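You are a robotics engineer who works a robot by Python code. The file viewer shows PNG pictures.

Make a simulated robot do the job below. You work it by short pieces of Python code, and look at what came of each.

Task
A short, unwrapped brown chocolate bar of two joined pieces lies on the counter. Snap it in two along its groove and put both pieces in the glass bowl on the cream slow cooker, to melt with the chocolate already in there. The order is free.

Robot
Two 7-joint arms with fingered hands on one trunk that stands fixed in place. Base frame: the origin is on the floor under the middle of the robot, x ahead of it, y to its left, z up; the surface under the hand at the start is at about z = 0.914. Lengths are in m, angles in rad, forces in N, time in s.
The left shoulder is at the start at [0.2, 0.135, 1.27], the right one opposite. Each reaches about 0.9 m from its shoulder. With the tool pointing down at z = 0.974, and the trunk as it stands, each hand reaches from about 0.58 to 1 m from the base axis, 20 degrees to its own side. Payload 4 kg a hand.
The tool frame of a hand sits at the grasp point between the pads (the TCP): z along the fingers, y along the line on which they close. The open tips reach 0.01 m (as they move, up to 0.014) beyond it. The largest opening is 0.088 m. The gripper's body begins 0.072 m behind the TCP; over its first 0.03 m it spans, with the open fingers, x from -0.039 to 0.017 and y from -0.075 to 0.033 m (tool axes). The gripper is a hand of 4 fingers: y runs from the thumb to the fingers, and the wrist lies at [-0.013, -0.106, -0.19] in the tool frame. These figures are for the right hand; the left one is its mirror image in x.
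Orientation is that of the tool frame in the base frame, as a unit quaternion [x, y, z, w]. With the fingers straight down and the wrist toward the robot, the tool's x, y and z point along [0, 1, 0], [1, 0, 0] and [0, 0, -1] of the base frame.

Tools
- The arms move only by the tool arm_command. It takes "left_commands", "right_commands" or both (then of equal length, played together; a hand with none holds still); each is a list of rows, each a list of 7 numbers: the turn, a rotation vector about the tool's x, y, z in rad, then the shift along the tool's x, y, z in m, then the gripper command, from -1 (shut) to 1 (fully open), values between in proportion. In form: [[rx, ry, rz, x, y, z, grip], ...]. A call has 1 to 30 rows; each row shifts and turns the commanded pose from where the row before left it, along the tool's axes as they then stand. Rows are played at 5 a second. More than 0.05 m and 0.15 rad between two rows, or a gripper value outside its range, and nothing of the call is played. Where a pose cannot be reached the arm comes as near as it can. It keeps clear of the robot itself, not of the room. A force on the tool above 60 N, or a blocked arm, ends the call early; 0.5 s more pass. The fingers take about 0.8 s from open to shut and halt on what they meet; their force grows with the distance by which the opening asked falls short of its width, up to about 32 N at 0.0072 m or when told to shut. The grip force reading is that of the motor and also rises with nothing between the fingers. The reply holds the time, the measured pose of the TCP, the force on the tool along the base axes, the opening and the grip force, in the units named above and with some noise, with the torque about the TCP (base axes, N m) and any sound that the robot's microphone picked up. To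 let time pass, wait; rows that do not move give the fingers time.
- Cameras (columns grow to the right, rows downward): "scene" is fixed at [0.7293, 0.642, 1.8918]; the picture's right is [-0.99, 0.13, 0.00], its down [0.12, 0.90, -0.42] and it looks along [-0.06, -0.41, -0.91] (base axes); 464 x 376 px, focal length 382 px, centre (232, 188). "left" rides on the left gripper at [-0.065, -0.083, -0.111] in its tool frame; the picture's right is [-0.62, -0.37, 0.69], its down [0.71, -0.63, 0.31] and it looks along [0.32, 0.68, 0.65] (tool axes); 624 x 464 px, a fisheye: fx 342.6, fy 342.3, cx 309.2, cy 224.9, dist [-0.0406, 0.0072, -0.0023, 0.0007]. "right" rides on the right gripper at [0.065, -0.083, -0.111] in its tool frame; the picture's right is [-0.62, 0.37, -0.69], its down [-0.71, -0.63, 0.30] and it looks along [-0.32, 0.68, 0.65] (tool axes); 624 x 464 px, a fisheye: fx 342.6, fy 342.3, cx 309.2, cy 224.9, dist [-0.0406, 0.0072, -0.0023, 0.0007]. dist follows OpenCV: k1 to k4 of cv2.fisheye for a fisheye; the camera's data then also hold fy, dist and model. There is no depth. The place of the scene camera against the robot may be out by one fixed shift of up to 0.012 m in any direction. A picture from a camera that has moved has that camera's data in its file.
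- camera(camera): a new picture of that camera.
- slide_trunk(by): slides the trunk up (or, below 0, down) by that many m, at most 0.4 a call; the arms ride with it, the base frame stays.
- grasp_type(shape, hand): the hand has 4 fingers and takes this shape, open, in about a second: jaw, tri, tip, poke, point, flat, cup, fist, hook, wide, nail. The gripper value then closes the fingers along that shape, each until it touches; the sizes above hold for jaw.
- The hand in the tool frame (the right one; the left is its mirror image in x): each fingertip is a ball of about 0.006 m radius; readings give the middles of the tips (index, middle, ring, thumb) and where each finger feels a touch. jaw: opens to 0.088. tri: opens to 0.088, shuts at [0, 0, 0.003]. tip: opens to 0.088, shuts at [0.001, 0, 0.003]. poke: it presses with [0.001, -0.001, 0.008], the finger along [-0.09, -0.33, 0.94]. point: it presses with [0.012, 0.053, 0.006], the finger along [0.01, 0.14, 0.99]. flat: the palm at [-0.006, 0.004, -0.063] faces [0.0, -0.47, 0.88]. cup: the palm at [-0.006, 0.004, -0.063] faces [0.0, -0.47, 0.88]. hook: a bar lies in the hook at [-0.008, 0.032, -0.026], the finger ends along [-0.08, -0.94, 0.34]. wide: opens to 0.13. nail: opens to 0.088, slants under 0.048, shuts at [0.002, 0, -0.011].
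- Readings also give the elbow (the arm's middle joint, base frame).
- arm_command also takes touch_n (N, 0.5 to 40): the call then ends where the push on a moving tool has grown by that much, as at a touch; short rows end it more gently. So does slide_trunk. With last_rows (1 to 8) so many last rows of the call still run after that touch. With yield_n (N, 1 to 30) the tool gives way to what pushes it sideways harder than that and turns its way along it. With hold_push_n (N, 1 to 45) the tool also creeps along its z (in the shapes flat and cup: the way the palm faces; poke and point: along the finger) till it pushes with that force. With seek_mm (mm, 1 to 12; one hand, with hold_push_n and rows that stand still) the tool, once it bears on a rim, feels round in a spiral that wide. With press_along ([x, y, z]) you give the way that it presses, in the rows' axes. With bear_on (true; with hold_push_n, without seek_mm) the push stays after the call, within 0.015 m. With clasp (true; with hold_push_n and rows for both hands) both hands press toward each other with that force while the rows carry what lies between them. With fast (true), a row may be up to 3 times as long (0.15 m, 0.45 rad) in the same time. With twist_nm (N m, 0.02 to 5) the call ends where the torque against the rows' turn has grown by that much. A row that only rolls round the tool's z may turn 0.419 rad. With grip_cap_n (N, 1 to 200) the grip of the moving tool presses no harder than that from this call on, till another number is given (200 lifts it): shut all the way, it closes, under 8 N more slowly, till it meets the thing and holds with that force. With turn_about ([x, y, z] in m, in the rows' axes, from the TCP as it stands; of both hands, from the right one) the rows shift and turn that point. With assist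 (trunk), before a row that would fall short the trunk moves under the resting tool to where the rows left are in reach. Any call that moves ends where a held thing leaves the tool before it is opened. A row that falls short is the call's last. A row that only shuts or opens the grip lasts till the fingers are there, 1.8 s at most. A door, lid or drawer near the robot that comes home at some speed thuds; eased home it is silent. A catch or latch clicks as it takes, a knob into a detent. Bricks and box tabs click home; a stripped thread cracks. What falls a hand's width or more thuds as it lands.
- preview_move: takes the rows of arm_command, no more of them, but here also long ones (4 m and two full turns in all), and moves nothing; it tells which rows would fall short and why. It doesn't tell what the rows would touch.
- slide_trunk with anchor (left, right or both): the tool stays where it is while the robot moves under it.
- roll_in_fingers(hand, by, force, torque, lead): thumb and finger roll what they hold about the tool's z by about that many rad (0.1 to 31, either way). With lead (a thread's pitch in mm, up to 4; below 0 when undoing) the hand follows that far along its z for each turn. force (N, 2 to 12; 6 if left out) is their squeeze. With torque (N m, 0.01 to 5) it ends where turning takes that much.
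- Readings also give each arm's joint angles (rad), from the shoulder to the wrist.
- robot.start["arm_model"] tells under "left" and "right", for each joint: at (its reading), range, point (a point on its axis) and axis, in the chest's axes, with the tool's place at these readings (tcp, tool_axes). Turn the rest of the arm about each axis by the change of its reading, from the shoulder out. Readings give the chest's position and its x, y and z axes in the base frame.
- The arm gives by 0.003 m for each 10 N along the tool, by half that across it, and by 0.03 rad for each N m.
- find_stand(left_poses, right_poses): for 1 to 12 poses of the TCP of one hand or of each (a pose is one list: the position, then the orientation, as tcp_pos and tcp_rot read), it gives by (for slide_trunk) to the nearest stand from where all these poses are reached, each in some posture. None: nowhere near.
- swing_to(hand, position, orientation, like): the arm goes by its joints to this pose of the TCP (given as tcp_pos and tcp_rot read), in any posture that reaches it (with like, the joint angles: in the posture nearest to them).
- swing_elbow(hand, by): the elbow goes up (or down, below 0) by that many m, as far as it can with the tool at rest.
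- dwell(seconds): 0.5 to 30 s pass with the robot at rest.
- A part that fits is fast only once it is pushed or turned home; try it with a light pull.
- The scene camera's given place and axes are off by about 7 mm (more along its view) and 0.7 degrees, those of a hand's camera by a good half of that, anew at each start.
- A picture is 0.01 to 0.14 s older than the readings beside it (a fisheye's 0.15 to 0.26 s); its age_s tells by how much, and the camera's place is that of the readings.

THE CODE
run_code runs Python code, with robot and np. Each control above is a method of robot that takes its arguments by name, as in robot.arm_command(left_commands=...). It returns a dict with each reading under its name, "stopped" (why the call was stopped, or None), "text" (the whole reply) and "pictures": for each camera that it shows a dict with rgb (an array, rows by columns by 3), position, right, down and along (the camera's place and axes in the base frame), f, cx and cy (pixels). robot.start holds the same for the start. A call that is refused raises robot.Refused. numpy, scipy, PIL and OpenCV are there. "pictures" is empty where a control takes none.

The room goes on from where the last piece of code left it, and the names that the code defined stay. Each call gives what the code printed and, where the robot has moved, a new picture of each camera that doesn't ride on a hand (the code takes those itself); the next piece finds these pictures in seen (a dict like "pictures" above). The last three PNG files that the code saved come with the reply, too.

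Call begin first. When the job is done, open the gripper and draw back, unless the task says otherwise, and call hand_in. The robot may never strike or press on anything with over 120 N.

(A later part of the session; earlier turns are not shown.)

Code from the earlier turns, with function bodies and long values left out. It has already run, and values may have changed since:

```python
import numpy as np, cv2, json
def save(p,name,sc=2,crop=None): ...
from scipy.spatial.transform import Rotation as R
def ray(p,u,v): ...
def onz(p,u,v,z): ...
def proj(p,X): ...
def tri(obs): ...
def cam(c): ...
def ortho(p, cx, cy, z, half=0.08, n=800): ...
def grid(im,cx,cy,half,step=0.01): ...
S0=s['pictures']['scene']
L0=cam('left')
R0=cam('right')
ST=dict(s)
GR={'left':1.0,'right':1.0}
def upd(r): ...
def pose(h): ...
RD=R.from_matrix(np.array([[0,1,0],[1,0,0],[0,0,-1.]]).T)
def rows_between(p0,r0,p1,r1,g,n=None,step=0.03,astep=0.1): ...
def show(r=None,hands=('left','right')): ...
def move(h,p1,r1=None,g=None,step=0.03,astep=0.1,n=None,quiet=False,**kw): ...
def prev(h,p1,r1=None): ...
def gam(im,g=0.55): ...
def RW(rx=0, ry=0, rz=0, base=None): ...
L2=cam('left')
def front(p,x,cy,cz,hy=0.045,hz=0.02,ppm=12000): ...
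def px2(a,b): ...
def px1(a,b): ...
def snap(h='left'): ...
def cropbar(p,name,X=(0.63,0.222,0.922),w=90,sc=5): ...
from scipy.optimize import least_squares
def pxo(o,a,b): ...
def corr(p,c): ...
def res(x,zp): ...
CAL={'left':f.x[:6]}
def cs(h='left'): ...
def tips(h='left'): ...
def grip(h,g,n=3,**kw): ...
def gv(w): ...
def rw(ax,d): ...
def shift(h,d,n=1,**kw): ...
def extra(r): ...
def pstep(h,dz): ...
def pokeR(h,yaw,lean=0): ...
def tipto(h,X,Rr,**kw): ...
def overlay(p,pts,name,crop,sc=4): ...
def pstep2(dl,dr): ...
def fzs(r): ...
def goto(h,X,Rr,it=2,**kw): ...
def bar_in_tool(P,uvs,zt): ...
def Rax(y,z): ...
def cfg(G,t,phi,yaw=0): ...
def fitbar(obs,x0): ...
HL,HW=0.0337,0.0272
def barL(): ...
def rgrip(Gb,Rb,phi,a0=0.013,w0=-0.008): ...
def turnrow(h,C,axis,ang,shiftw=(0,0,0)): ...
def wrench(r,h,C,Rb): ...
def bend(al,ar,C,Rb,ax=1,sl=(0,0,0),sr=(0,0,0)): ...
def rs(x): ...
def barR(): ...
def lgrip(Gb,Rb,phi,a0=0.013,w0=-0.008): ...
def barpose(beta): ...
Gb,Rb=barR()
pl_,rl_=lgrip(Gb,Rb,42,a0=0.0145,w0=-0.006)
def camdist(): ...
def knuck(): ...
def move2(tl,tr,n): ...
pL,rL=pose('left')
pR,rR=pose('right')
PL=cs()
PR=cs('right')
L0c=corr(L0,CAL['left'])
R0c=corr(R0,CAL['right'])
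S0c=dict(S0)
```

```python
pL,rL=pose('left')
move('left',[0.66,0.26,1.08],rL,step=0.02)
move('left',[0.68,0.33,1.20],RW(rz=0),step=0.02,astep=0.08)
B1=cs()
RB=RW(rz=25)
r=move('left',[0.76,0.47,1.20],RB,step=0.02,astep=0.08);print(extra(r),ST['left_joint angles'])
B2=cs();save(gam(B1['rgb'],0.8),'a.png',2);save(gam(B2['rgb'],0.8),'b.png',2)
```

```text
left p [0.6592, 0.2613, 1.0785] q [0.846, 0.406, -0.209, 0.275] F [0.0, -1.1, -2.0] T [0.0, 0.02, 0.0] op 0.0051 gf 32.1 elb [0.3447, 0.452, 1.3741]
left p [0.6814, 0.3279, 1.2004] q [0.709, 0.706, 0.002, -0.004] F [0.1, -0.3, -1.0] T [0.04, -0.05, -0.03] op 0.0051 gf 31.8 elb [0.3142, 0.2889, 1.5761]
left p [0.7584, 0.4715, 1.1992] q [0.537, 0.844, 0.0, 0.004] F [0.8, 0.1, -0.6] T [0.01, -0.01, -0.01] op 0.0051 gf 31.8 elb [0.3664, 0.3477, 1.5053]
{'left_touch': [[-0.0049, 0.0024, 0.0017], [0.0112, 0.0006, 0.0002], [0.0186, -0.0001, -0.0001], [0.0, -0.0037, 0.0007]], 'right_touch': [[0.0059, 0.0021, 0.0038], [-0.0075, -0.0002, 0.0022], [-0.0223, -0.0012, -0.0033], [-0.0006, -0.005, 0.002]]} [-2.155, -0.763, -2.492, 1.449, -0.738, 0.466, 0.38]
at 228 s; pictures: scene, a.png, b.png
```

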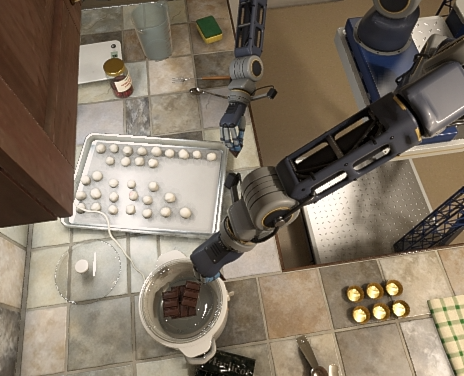

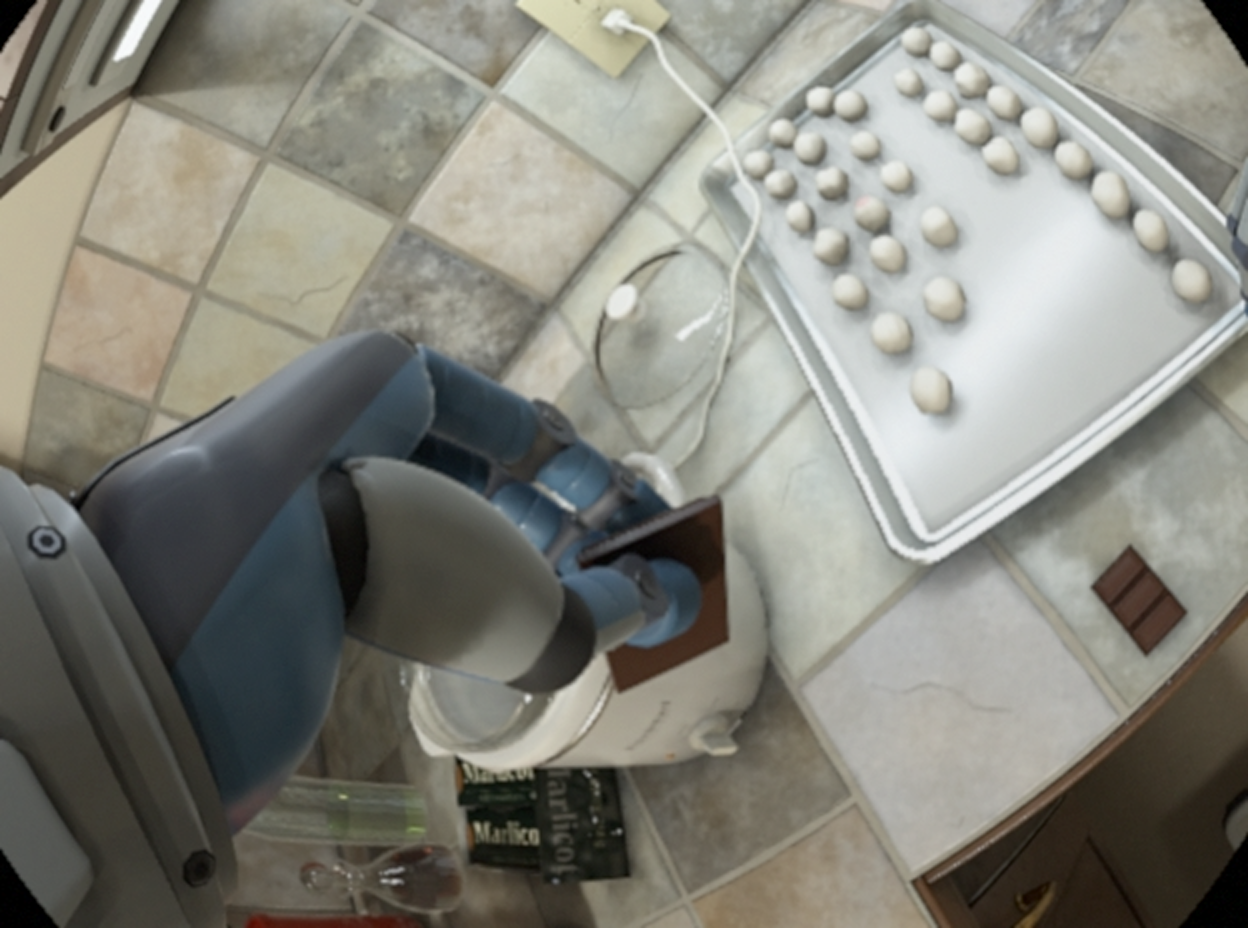

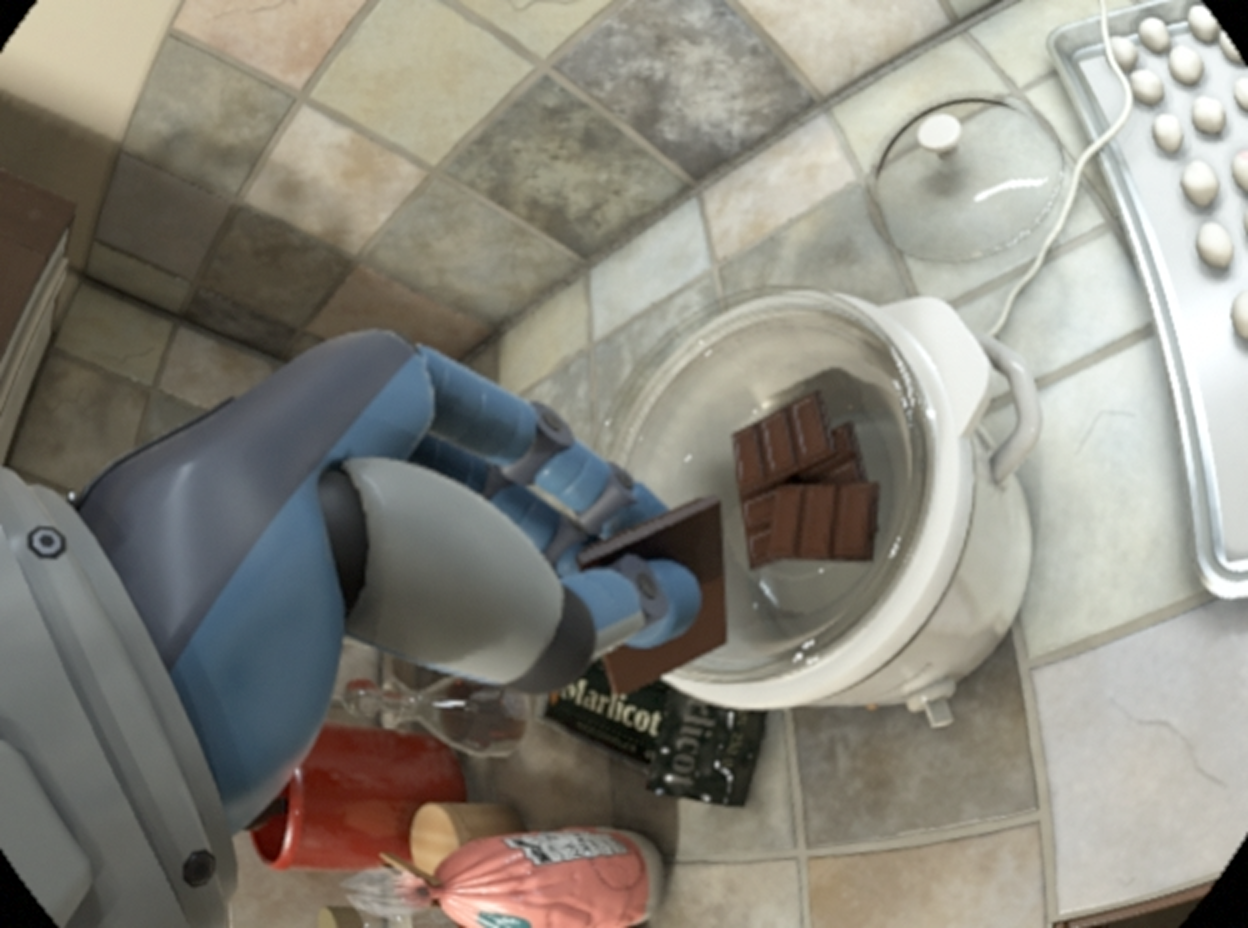

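```python
rimB=[(607,440),(640,368),(700,310),(770,287),(840,297),(890,335),(920,400),(920,480),(885,572),(825,638)]
rimL=[pxo((245,80,6),*q) for q in[(95,550),(125,420),(185,305),(280,190),(370,148),(450,155),(520,215),(542,300),(515,430),(445,545)]]
def rr(x):
    out=[]
    for P,pts in((B2,np.array(rimB)/2),(L0c,rimL)):
        for u,v in pts: out.append(np.linalg.norm(onz(P,u,v,x[2])[:2]-x[:2])-x[3])
    return out
fb=least_squares(rr,[0.82,0.49,1.1,0.08]);print(fb.x.round(4),np.round(fb.fun,4))
sc8=(125,240,8)
for a,b in(((820,392),(302,420)),((733,436),(313,617)),((872,560),(608,345)),((770,560),(566,540)),((879,482),(492,330))):
    print(tri([(B2,a[0]/2,a[1]/2),(S0c,*pxo(sc8,*b))]))
# held piece, underside corners
pc=np.array([[0,-HW,0],[0,HW,0],[-HL,HW,0],[-HL,-HW,0]]);uv=np.array([(720,502),(728,640),(618,692),(582,566)])/2
pL,rL=pose('left')
def rp(x): return np.r_[(proj(B2,pL+rL.apply(x[:3]+R.from_rotvec(x[3:]).apply(pc)))-uv).ravel(),(R.from_rotvec(x[3:]).inv().apply(np.array([0,-0.004,0.001])-x[:3])[2])/0.001]
x0=np.r_[rl_.inv().apply(Gb-pl_),(rl_.inv()*Rb).as_rotvec()]
fp=least_squares(rp,x0);PC=fp.x[:3]+R.from_rotvec(fp.x[3:]).apply(pc);print(PC.round(4),fp.fun.round(1))
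th=np.linspace(0,2*np.pi,40);circ=np.stack([fb.x[0]+fb.x[3]*np.cos(th),fb.x[1]+fb.x[3]*np.sin(th),np.full(40,fb.x[2])],1)
overlay(B2,circ,'a.png',(280,120,540,380),3);overlay(S0c,circ,'b.png',(120,240,250,376),6)
```

```text
[0.8313 0.5052 1.0927 0.087 ] [-0.004  -0.0003  0.0003 -0.0023 -0.0032 -0.0033 -0.0036 -0.0044 -0.0041
 -0.0031  0.     -0.0005  0.0012  0.0079  0.0043 -0.0002  0.0009  0.0043
  0.006   0.0038]
(array([0.86728564, 0.47041979, 1.06311907]), [0.002466580576522621, 0.0024665805765228194])
(array([0.86721427, 0.52037045, 1.06226652]), [0.0026490743467176676, 0.0026490743467178293])
(array([0.78378957, 0.46268994, 1.06969776]), [0.0029841133281697753, 0.002984113328169726])
(array([0.79997956, 0.51015609, 1.06573596]), [0.002800923037852218, 0.0028009230378519137])
(array([0.81495389, 0.45381745, 1.06495941]), [0.0025908366287585166, 0.0025908366287584386])
[[-0.0218 -0.0019  0.0052]
 [ 0.0138 -0.0077  0.0459]
 [ 0.039  -0.0099  0.0236]
 [ 0.0033 -0.004  -0.0171]] [-0.   0.5 -0.5 -0.2  0.6  0.2 -0.1 -0.5  0.3]
at 228 s; pictures: a.png, b.png
```

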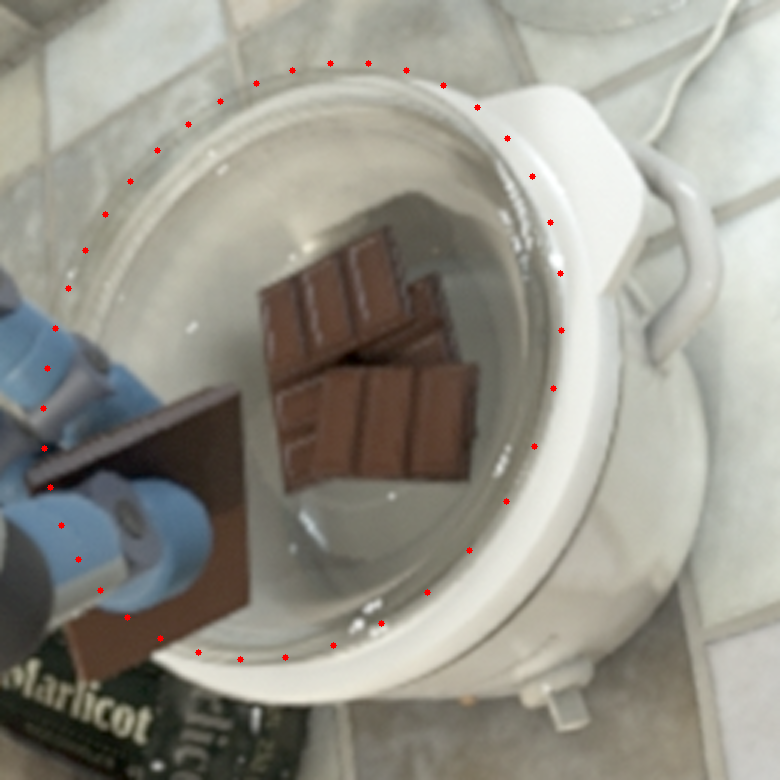

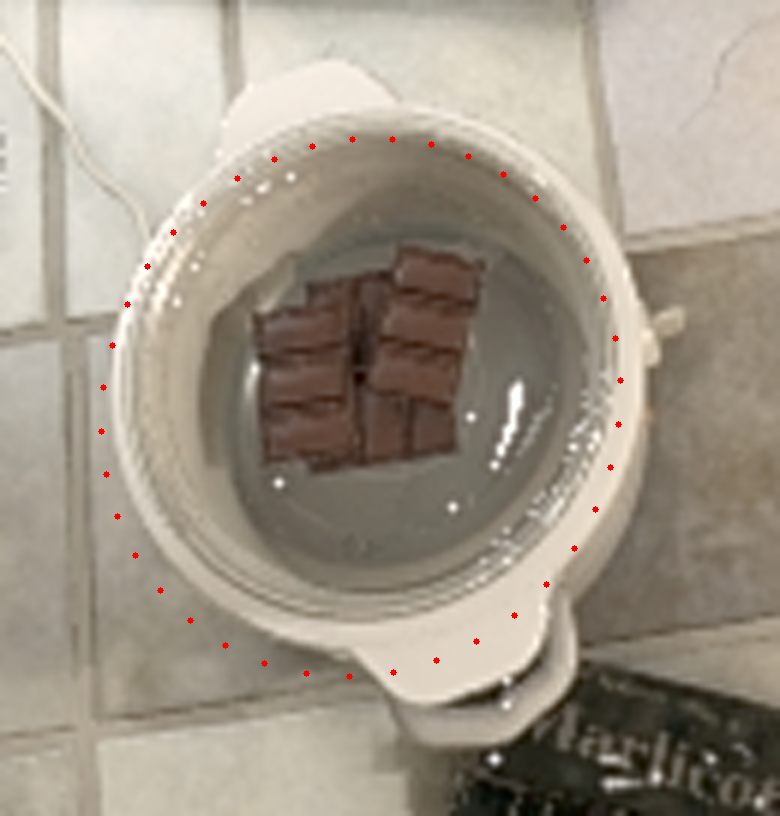

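```python
rimS=[pxo(sc8,*q) for q in[(130,450),(210,270),(350,175),(500,150),(680,235),(780,440),(755,610),(620,770),(450,815),(270,760),(160,620)]]
def rr(x):
    out=[]
    for P,pts,w in((B2,np.array(rimB)/2,1),(L0c,rimL,0.3),(S0c,rimS,1)):
        for u,v in pts: out.append(w*(np.linalg.norm(onz(P,u,v,x[2])[:2]-x[:2])-x[3]))
    return out
fb=least_squares(rr,[0.82,0.49,1.1,0.08]);print(fb.x.round(4),np.round(fb.fun,4))
BC=fb.x
```

```text
[0.8245 0.4959 1.1058 0.08  ] [-0.0009  0.0019  0.0015 -0.0016 -0.0028 -0.0029 -0.003  -0.0033 -0.0024
 -0.0009  0.001  -0.0013 -0.0022 -0.0008 -0.0013 -0.0012  0.0013  0.0037
  0.0056  0.0058  0.0031  0.0044  0.0028  0.003   0.0008  0.0004  0.0007
  0.0003 -0.0016 -0.0017 -0.0008]
at 228 s; pictures: none, as the robot has not moved
```

```python
RB2=RW(ry=-28,rz=25)
low=PC[1]
tgt=np.array([0.842,0.497,1.065])
pT=tgt-RB2.apply(low);print(pT.round(3))
for nm,q in(('thumb',[0,-0.044,-0.06]),('palm',[0.02,-0.075,-0.1]),('cam',[-0.065,-0.083,-0.111]),('wrist',[0.013,-0.106,-0.19])):
    X=pT+RB2.apply(q);print(nm,X.round(3),'r',np.linalg.norm(X[:2]-BC[:2]).round(3))
r=prev('left',pT+[0,0,0.06],RB2)
if 'every row' in r['text']:
    goto('left',pT+[0,0,0.06],RB2,step=0.02,astep=0.08,it=1)
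    prev('left',pT+[0,0,-0.01],RB2)
    B3=cs();save(gam(B3['rgb'],0.8),'a.png',2);print(ST['left_joint angles'])
```

```text
[0.835 0.478 1.109]
thumb [0.774 0.45  1.141] r 0.068
palm [0.723 0.449 1.162] r 0.112
cam [0.748 0.366 1.168] r 0.15
wrist [0.663 0.413 1.227] r 0.181
every row is in reach
left fingertips at the last pose, as now bent (base frame): [[0.841, 0.476, 1.17], [0.833, 0.489, 1.171], [0.825, 0.497, 1.172], [0.83, 0.475, 1.165]]
left p [0.8349, 0.4785, 1.1689] q [0.521, 0.819, 0.202, 0.131] F [-0.1, -0.7, -0.3] T [0.03, -0.02, 0.0] op 0.0057 gf 32.0 elb [0.3704, 0.4163, 1.4207]
every row is in reach
left fingertips at the last pose, as now bent (base frame): [[0.841, 0.476, 1.1], [0.836, 0.487, 1.101], [0.827, 0.498, 1.103], [0.829, 0.475, 1.095]]
[-2.021, -1.068, -2.161, 1.545, -2.531, 0.492, 1.813]
at 231 s; pictures: scene, a.png
```

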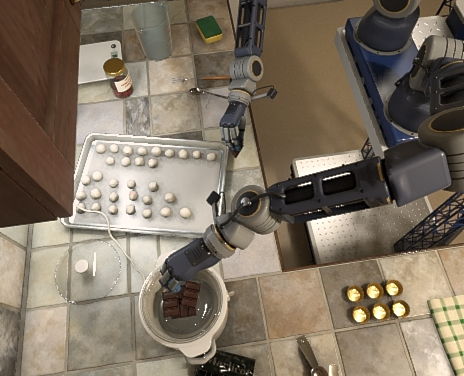

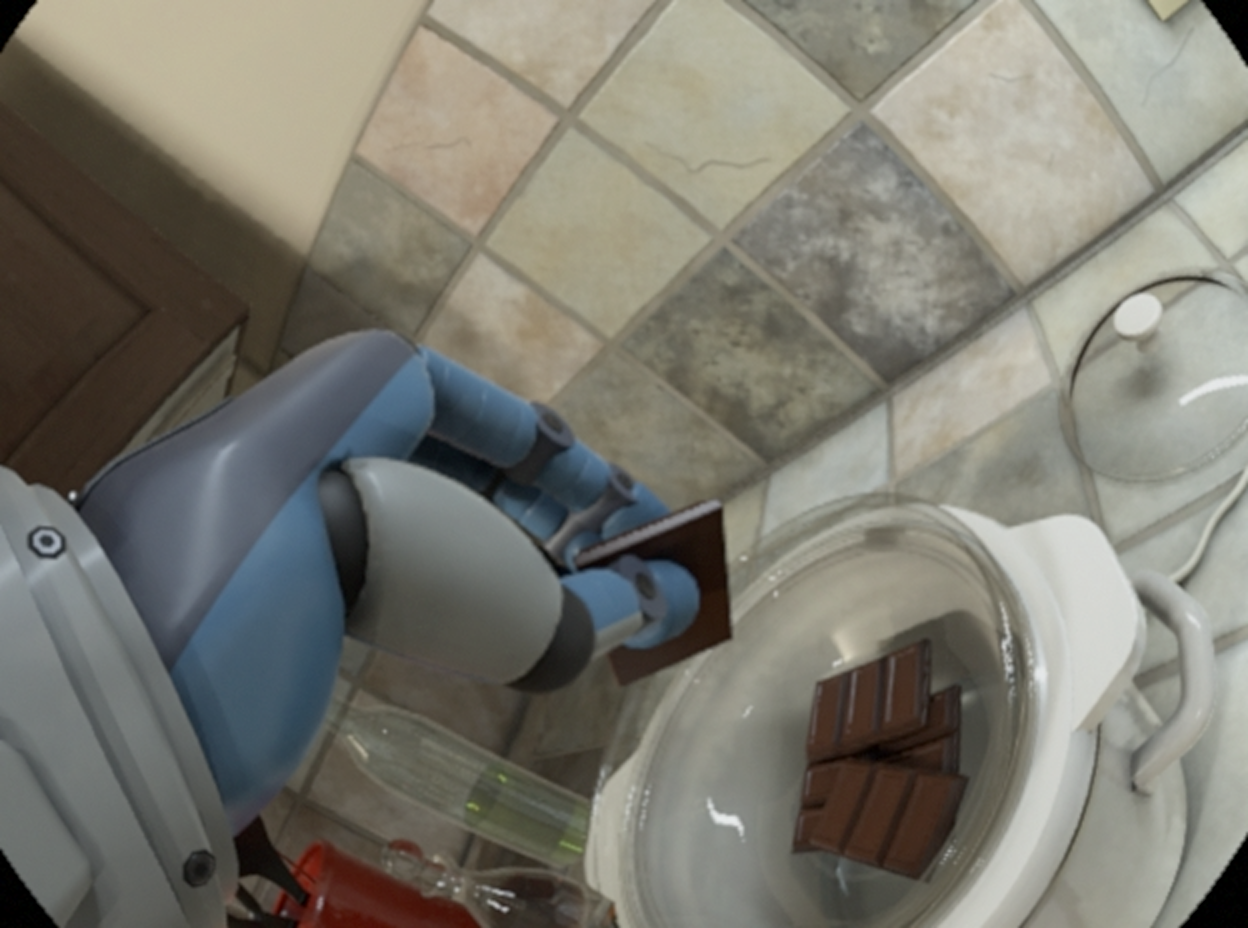

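```python
for a,b in(((820,392),(928,641)),((733,436),(817,684)),((872,560),(918,880)),((879,482),(968,777)),((752,568),(793,852))):
    print(tri([(B2,a[0]/2,a[1]/2),(B3,b[0]/2,b[1]/2)]))
r=move('left',pT+[0,0,0.02],RB2,step=0.008,touch_n=2.5)
if not r['stopped']:
    r=shift('left',[0,0,-0.026],n=13,touch_n=1.5)
print(extra(r))
B4=cs();save(gam(B4['rgb'],0.8),'a.png',2)
```

```text
(array([0.87118118, 0.47551639, 1.05340968]), [0.00012065729964653317, 0.00012065729964683532])
(array([0.86965239, 0.52619963, 1.0542554 ]), [0.00016796430147284443, 0.00016796430147278588])
(array([0.78245723, 0.46508729, 1.0666786 ]), [0.0005331724336826149, 0.0005331724336822836])
(array([0.81600626, 0.45784634, 1.05589063]), [0.00049602204446147, 0.0004960220444615242])
(array([0.8031364 , 0.5311451 , 1.04770806]), [0.00012925589440082152, 0.0001292558944006695])
left p [0.8358, 0.4772, 1.1274] q [0.521, 0.818, 0.205, 0.128] F [-0.1, 0.3, -0.1] T [0.06, 0.01, 0.0] op 0.0057 gf 32.1 elb [0.3674, 0.4369, 1.3791]
left p [0.8353, 0.4779, 1.1032] q [0.521, 0.818, 0.205, 0.128] F [0.1, 0.7, -0.2] T [0.0, 0.02, 0.0] op 0.0055 gf 31.7 elb [0.3731, 0.4413, 1.3577]
{'left_touch': [[-0.0046, 0.0022, 0.0018], [0.0084, 0.0007, 0.0004], [0.0191, 0.0002, 0.002], [-0.0007, -0.0037, 0.0014]], 'right_touch': [[0.0065, 0.0025, 0.0045], [-0.0063, -0.0027, 0.0029], [-0.0209, -0.0065, -0.0031], [-0.0003, -0.0057, 0.0031]]}
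at 237 s; pictures: scene, a.png
```

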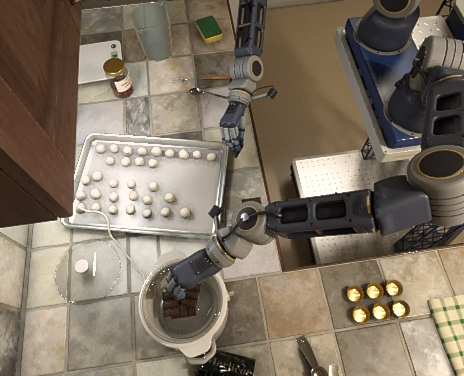

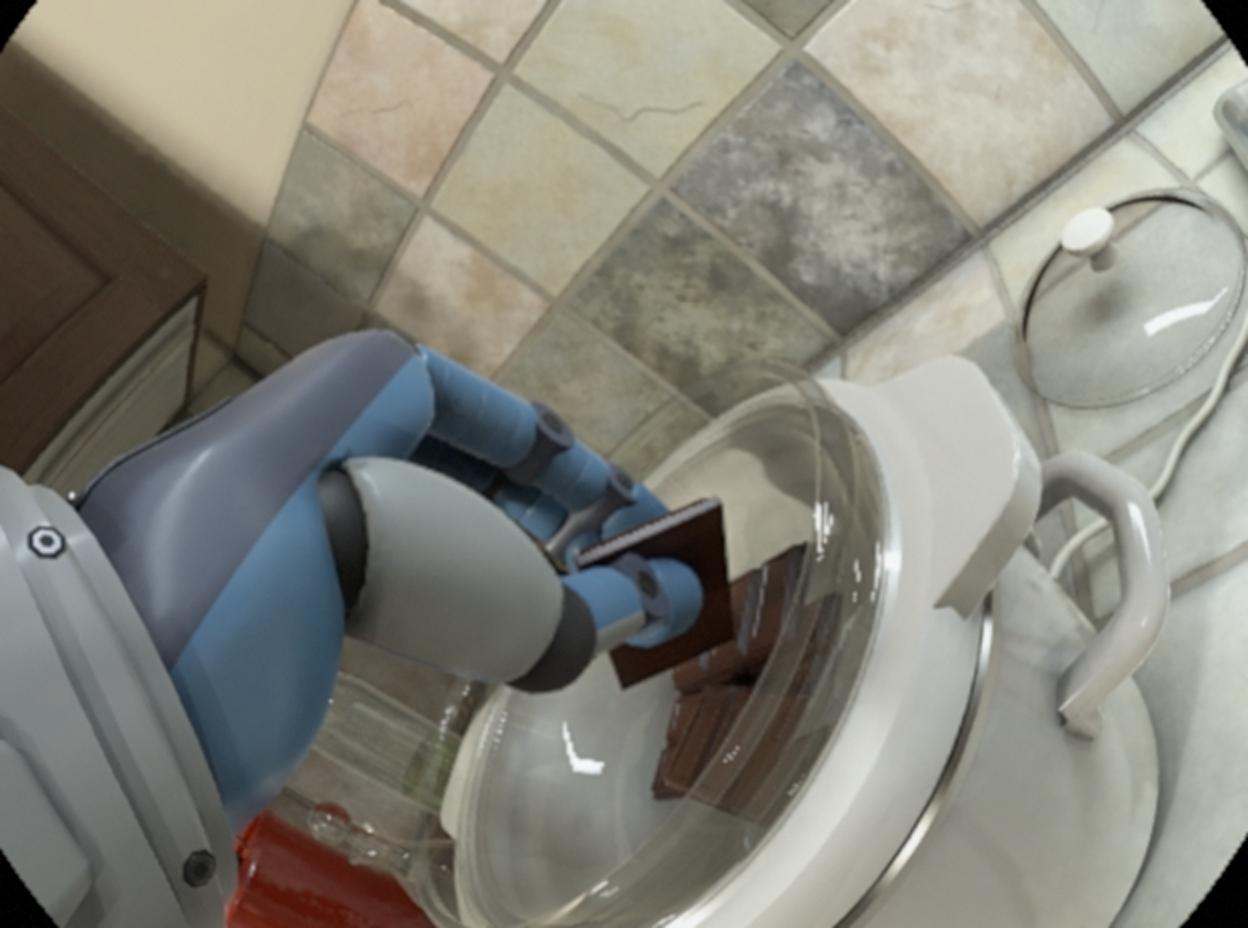

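```python
r=shift('left',[0,0,-0.008],n=8,touch_n=1.5);print(extra(r))
B4=cs();save(gam(B4['rgb'],0.8),'a.png',3,(230,180,480,440))
for w in(0.004,0.010,0.016,0.024):
    r=grip('left',gv(w),n=2)
print(extra(r))
B5=cs();save(gam(B5['rgb'],0.8),'b.png',3,(230,180,480,440))
```

```text
STOPPED stopped in row 7 (left hand): the force on the tool changed by as much as was asked; the commanded pose now lies on the row's line, as far along as the tool got
left p [0.8357, 0.4787, 1.0997] q [0.521, 0.818, 0.205, 0.128] F [0.0, -0.4, 1.4] T [0.02, 0.0, 0.0] op 0.0055 gf 31.8 elb [0.3726, 0.4414, 1.3514]
{'left_touch': [[-0.0043, 0.0022, 0.0017], [0.0072, 0.0012, 0.0012], [0.0189, -0.0003, 0.0018], [-0.0004, -0.004, 0.001]], 'right_touch': [[0.0061, 0.0022, 0.0037], [-0.0071, -0.0012, 0.0027], [-0.0229, -0.0061, -0.0016], [0.0, -0.0061, 0.0031]], 'stopped in row 7 (left hand)': "the force on the tool changed by as much as was asked; the commanded pose now lies on the row's line, as far along as the tool got"}
left p [0.8356, 0.4782, 1.0999] q [0.521, 0.818, 0.205, 0.128] F [0.4, 0.1, 1.5] T [0.02, 0.0, 0.01] op 0.0077 gf 13.2 elb [0.3715, 0.4442, 1.3503]
left p [0.8356, 0.4782, 1.0997] q [0.521, 0.818, 0.205, 0.128] F [-0.3, 0.5, 0.6] T [-0.01, 0.02, -0.01] op 0.0104 gf 0.2 elb [0.3741, 0.443, 1.3509]
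left p [0.8357, 0.4782, 1.0998] q [0.521, 0.818, 0.205, 0.128] F [-0.4, 0.0, -0.4] T [0.01, 0.01, -0.01] op 0.0158 gf 0.0 elb [0.3741, 0.443, 1.3509]
left p [0.8357, 0.4782, 1.0998] q [0.521, 0.818, 0.205, 0.128] F [-0.1, 0.7, 0.5] T [0.01, 0.01, -0.01] op 0.0239 gf 0.1 elb [0.3741, 0.443, 1.3509]
{'right_touch': [[0.0048, 0.0029, 0.0045], [-0.0069, 0.0002, 0.0025], [-0.0226, -0.0038, -0.0035], [-0.0009, -0.0048, 0.0027]]}
at 244 s; pictures: scene, a.png, b.png
```

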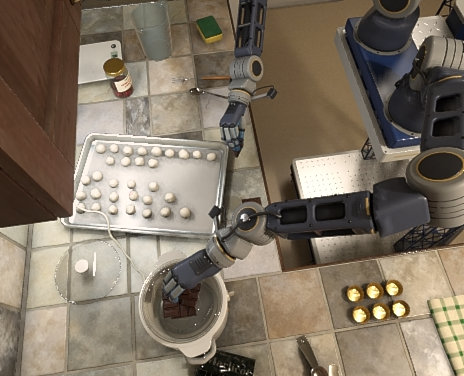

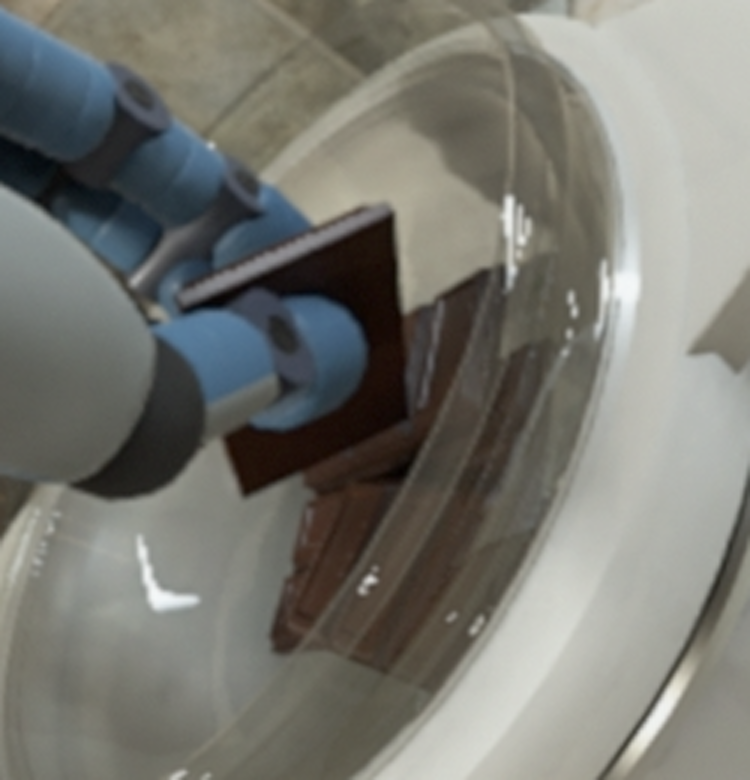

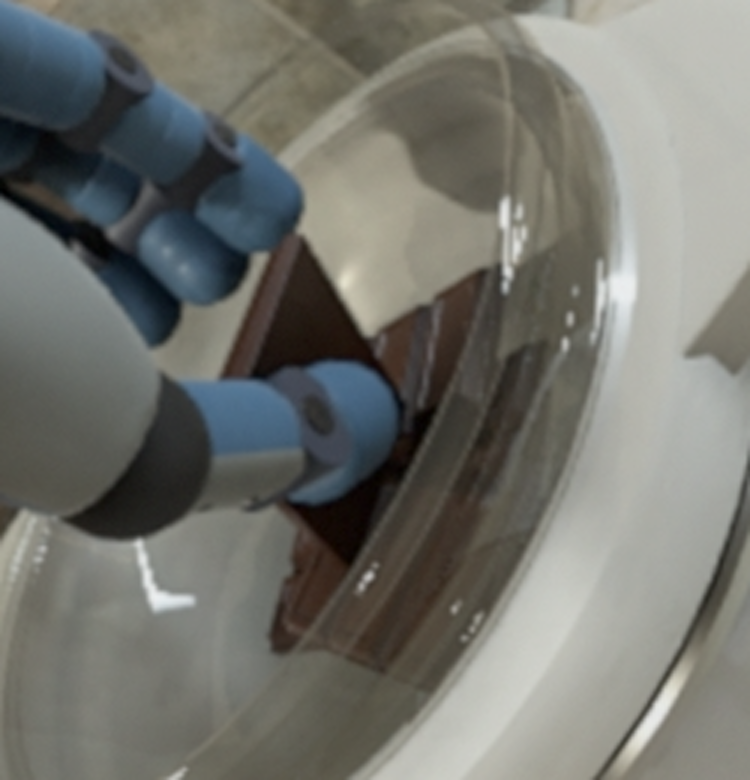

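```python
r=shift('left',[-0.012,-0.006,0.004],n=6,touch_n=3);print(extra(r).get('heard'))
r=shift('left',[-0.008,-0.004,0.03],n=6,touch_n=3);print(extra(r).get('heard'))
r=move('left',[0.78,0.47,1.19],RW(ry=-10,rz=25),step=0.02);print(extra(r).get('heard'))
B6=cs();save(gam(B6['rgb'],0.8),'a.png',2)
```

```text
left p [0.8241, 0.4715, 1.1017] q [0.521, 0.818, 0.205, 0.128] F [-0.4, -0.9, -0.3] T [0.01, 0.0, 0.01] op 0.0239 gf 0.0 elb [0.3593, 0.4461, 1.3563]
None
left p [0.8152, 0.4676, 1.1318] q [0.521, 0.818, 0.205, 0.128] F [-1.1, -0.3, 0.1] T [0.0, -0.02, 0.0] op 0.0239 gf 0.0 elb [0.3499, 0.4402, 1.3807]
None
left p [0.78, 0.4692, 1.1895] q [0.534, 0.841, 0.071, 0.049] F [0.6, 0.1, -0.3] T [-0.01, -0.01, -0.02] op 0.0239 gf 0.0 elb [0.3423, 0.4113, 1.4497]
None
at 249 s; pictures: scene, a.png
```

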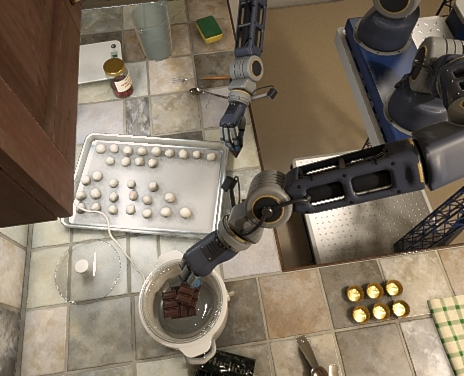

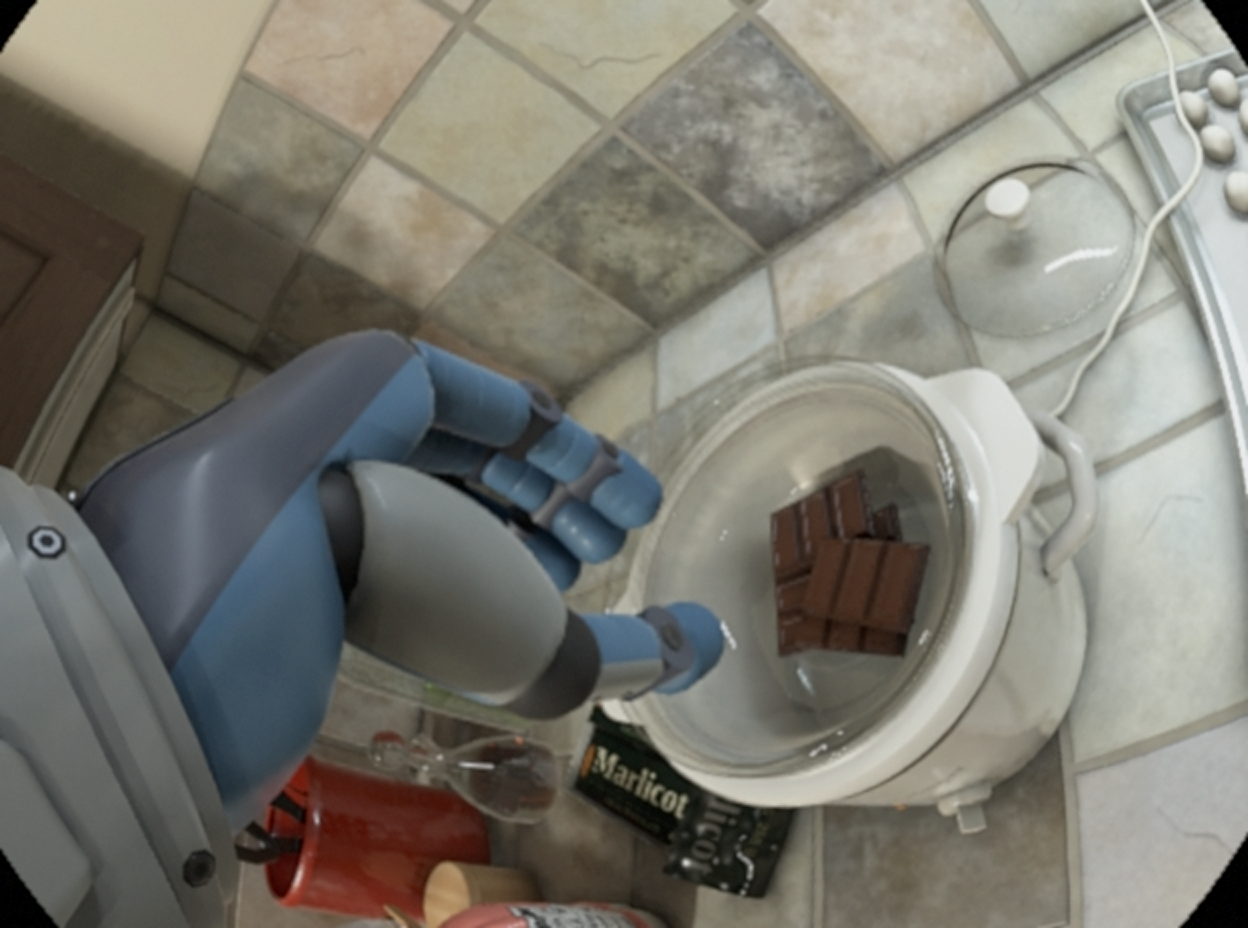

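```python
move('left',[0.66,0.36,1.18],RW(ry=-5,rz=0),step=0.03)
move('left',[0.63,0.27,1.05],rw('x',-40)*RD,step=0.03)
PL=cs();PR=cs('right');save(gam(PL['rgb'],0.7),'left.png',2);save(gam(PR['rgb'],0.7),'right.png',2);print(ST['left_joint angles'])
```

```text
left p [0.6596, 0.3603, 1.1814] q [0.708, 0.705, 0.033, 0.029] F [0.3, -0.7, -0.6] T [-0.04, 0.0, 0.03] op 0.0239 gf 0.1 elb [0.2431, 0.4182, 1.4872]
left p [0.6301, 0.2692, 1.0499] q [0.663, 0.666, -0.242, 0.242] F [-0.1, 0.1, -0.4] T [0.0, 0.03, 0.0] op 0.0239 gf 0.1 elb [0.2377, 0.4924, 1.3055]
[-1.58, -1.431, -1.925, 2.021, -0.976, 0.363, 0.195]
at 254 s; pictures: scene, left.png, right.png
```

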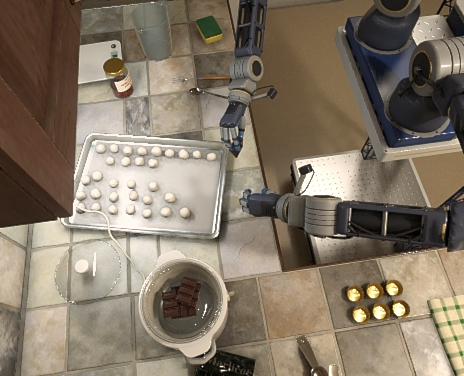

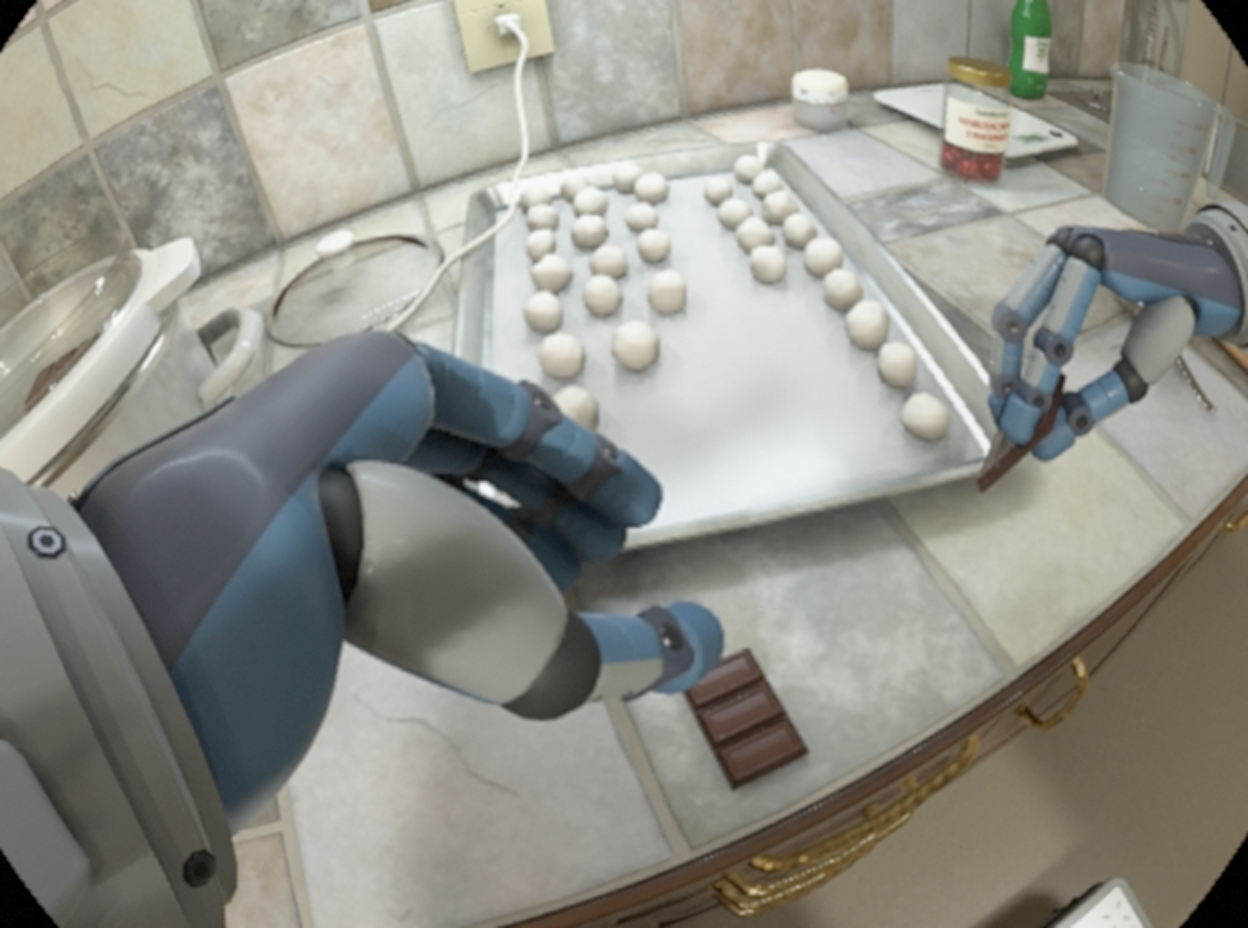

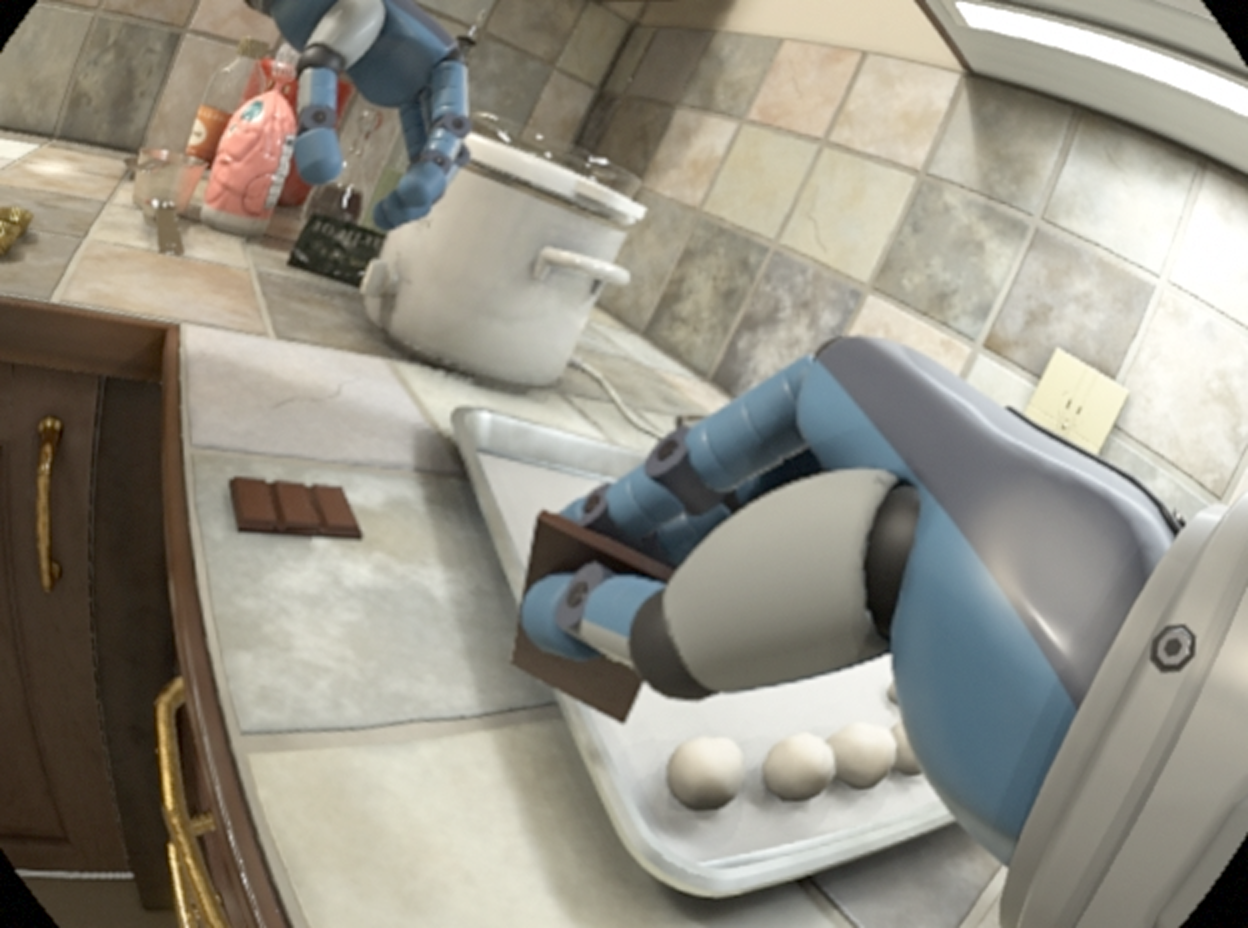

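```python
pR,rR=pose('right')
obs=[(PR,[0,-HW,-.003],(541,516),1),(PR,[0,HW,-.003],(511,662),1),(PR,[HL,HW,-.003],(624,721),1),(PL,[0,HW,-.002],(982,490),1),(PL,[HL,-HW,0],(1062,378),0.7)]
G_,R_=barR()
Gb,Rb,e=fitbar(obs,np.r_[G_,R_.as_rotvec()]);print(e)
BR=(rR.inv().apply(Gb-pR),rR.inv()*Rb);print(BR[0].round(4),BR[1].as_matrix().round(2))
print(Rb.inv().apply(tips('right')-Gb).round(4))
def hand_cfg(beta,psi,C):
    # psi: angle of the piece's a-axis below the -y direction, in its plane
    Rt=barpose(beta)*rw('z',psi)
    G=np.array(C)-Rt.apply([0.016,0,0])
    rr_=Rt*BR[1].inv();pr_=G-rr_.apply(BR[0])
    return G,Rt,pr_,rr_
for beta,psi in((85,35),(85,25),(75,45)):
    G,Rt,pr_,rr_=hand_cfg(beta,psi,[0.648,0.14,1.0])
    pl_,rl_=lgrip(G,Rt,-22,a0=-0.0095,w0=0.0165)
    print(beta,psi,'zR',rr_.apply([0,0,1]).round(2),'zL',rl_.apply([0,0,1]).round(2),'wristR',(pr_+rr_.apply([-0.013,-0.106,-0.19])).round(3),'wristL',(pl_+rl_.apply([0.013,-0.106,-0.19])).round(3))
    prev('right',pr_,rr_);prev('left',pl_,rl_)
```

```text
[-1.4  0.7 -0.6 -0.4 -1.   1.2 -1.1 -2.3 -0.4 -5. ]
[ 0.0014 -0.0011  0.0156] [[-0.77 -0.61 -0.18]
 [-0.11 -0.16  0.98]
 [-0.63  0.78  0.06]]
[[ 0.0037 -0.0119  0.0037]
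 [ 0.016  -0.0034  0.0065]
 [ 0.0279 -0.0008  0.006 ]
 [ 0.0104 -0.0091 -0.0064]]
85 35 zR [ 0.08  0.96 -0.27] zL [ 0.02 -0.97 -0.22] wristR [ 0.533 -0.048  1.022] wristL [0.541 0.346 1.012]
every row is in reach
right fingertips at the last pose, as now bent (base frame): [[0.651, 0.144, 1.017], [0.654, 0.139, 1.004], [0.655, 0.131, 0.994], [0.641, 0.141, 1.01]]
every row is in reach
left fingertips at the last pose, as now bent (base frame): [[0.666, 0.154, 0.995], [0.667, 0.158, 0.982], [0.668, 0.164, 0.969], [0.63, 0.157, 0.988]]
85 25 zR [ 0.1   0.9  -0.43] zL [ 0.   -1.   -0.05] wristR [ 0.531 -0.039  1.054] wristL [0.544 0.346 0.976]
every row is in reach
right fingertips at the last pose, as now bent (base frame): [[0.651, 0.147, 1.016], [0.655, 0.139, 1.004], [0.655, 0.13, 0.996], [0.641, 0.142, 1.01]]
left hand would fall short: row 6 (row 6: joint 2, 3 at its end (1 is at the shoulder); short by 0.018 m and 0.105 rad; another posture of the arm reaches the last pose; with assist the robot looks for a place from which the rows are in reach)
left fingertips at the last pose, as now bent (base frame): [[0.666, 0.153, 0.993], [0.667, 0.155, 0.979], [0.668, 0.158, 0.966], [0.631, 0.155, 0.985]]
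75 45 zR [ 0.08  0.99 -0.09] zL [ 0.1  -0.92 -0.38] wristR [ 0.54  -0.051  0.97 ] wristL [0.531 0.339 1.027]
every row is in reach
right fingertips at the last pose, as now bent (base frame): [[0.648, 0.141, 1.017], [0.654, 0.138, 1.004], [0.656, 0.132, 0.994], [0.64, 0.139, 1.008]]
every row is in reach
left fingertips at the last pose, as now bent (base frame): [[0.666, 0.155, 1.001], [0.669, 0.161, 0.989], [0.672, 0.169, 0.978], [0.632, 0.158, 0.988]]
at 254 s; pictures: scene
```

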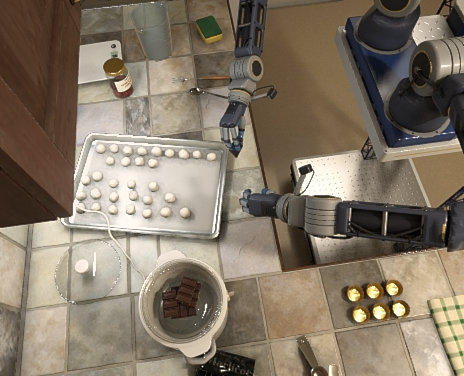

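```python
G,Rt,pr_,rr_=hand_cfg(84,38,[0.648,0.14,1.0])
goto('right',pr_,rr_,step=0.015,astep=0.07,it=1)
Gb,Rb=barR();pl_,rl_=lgrip(Gb,Rb,-22,a0=-0.0095,w0=0.0165)
GR['left']=gv(0.03)
goto('left',pl_-0.045*rl_.apply([0,0,1]),rl_,step=0.02)
PL=cs();PR=cs('right');cor2=np.array([[a,b,-0.003] for a in(0,HL) for b in(-HW,HW)])
overlay(PL,Gb+Rb.apply(cor2),'a.png',(260,130,520,380),4);overlay(PR,Gb+Rb.apply(cor2),'b.png',(130,140,380,390),4)
print(ST['left_joint angles'],ST['right_joint angles'])
```

```text
right p [0.6487, 0.138, 1.0123] q [0.487, 0.611, 0.52, -0.346] F [-0.6, 0.1, 0.5] T [0.01, -0.01, 0.03] op 0.0 gf 32.0 elb [0.4688, -0.3397, 1.133]
left p [0.6486, 0.2022, 1.006] q [0.588, 0.539, -0.394, 0.456] F [0.5, 0.4, 0.2] T [0.01, -0.07, 0.01] op 0.0296 gf 0.1 elb [0.3542, 0.461, 1.2888]
[-1.948, -1.443, -2.475, 1.792, 1.049, 0.799, -1.559] [0.744, 1.904, 1.005, 1.998, -1.04, -0.656, 0.19]
at 262 s; pictures: scene, a.png, b.png
```

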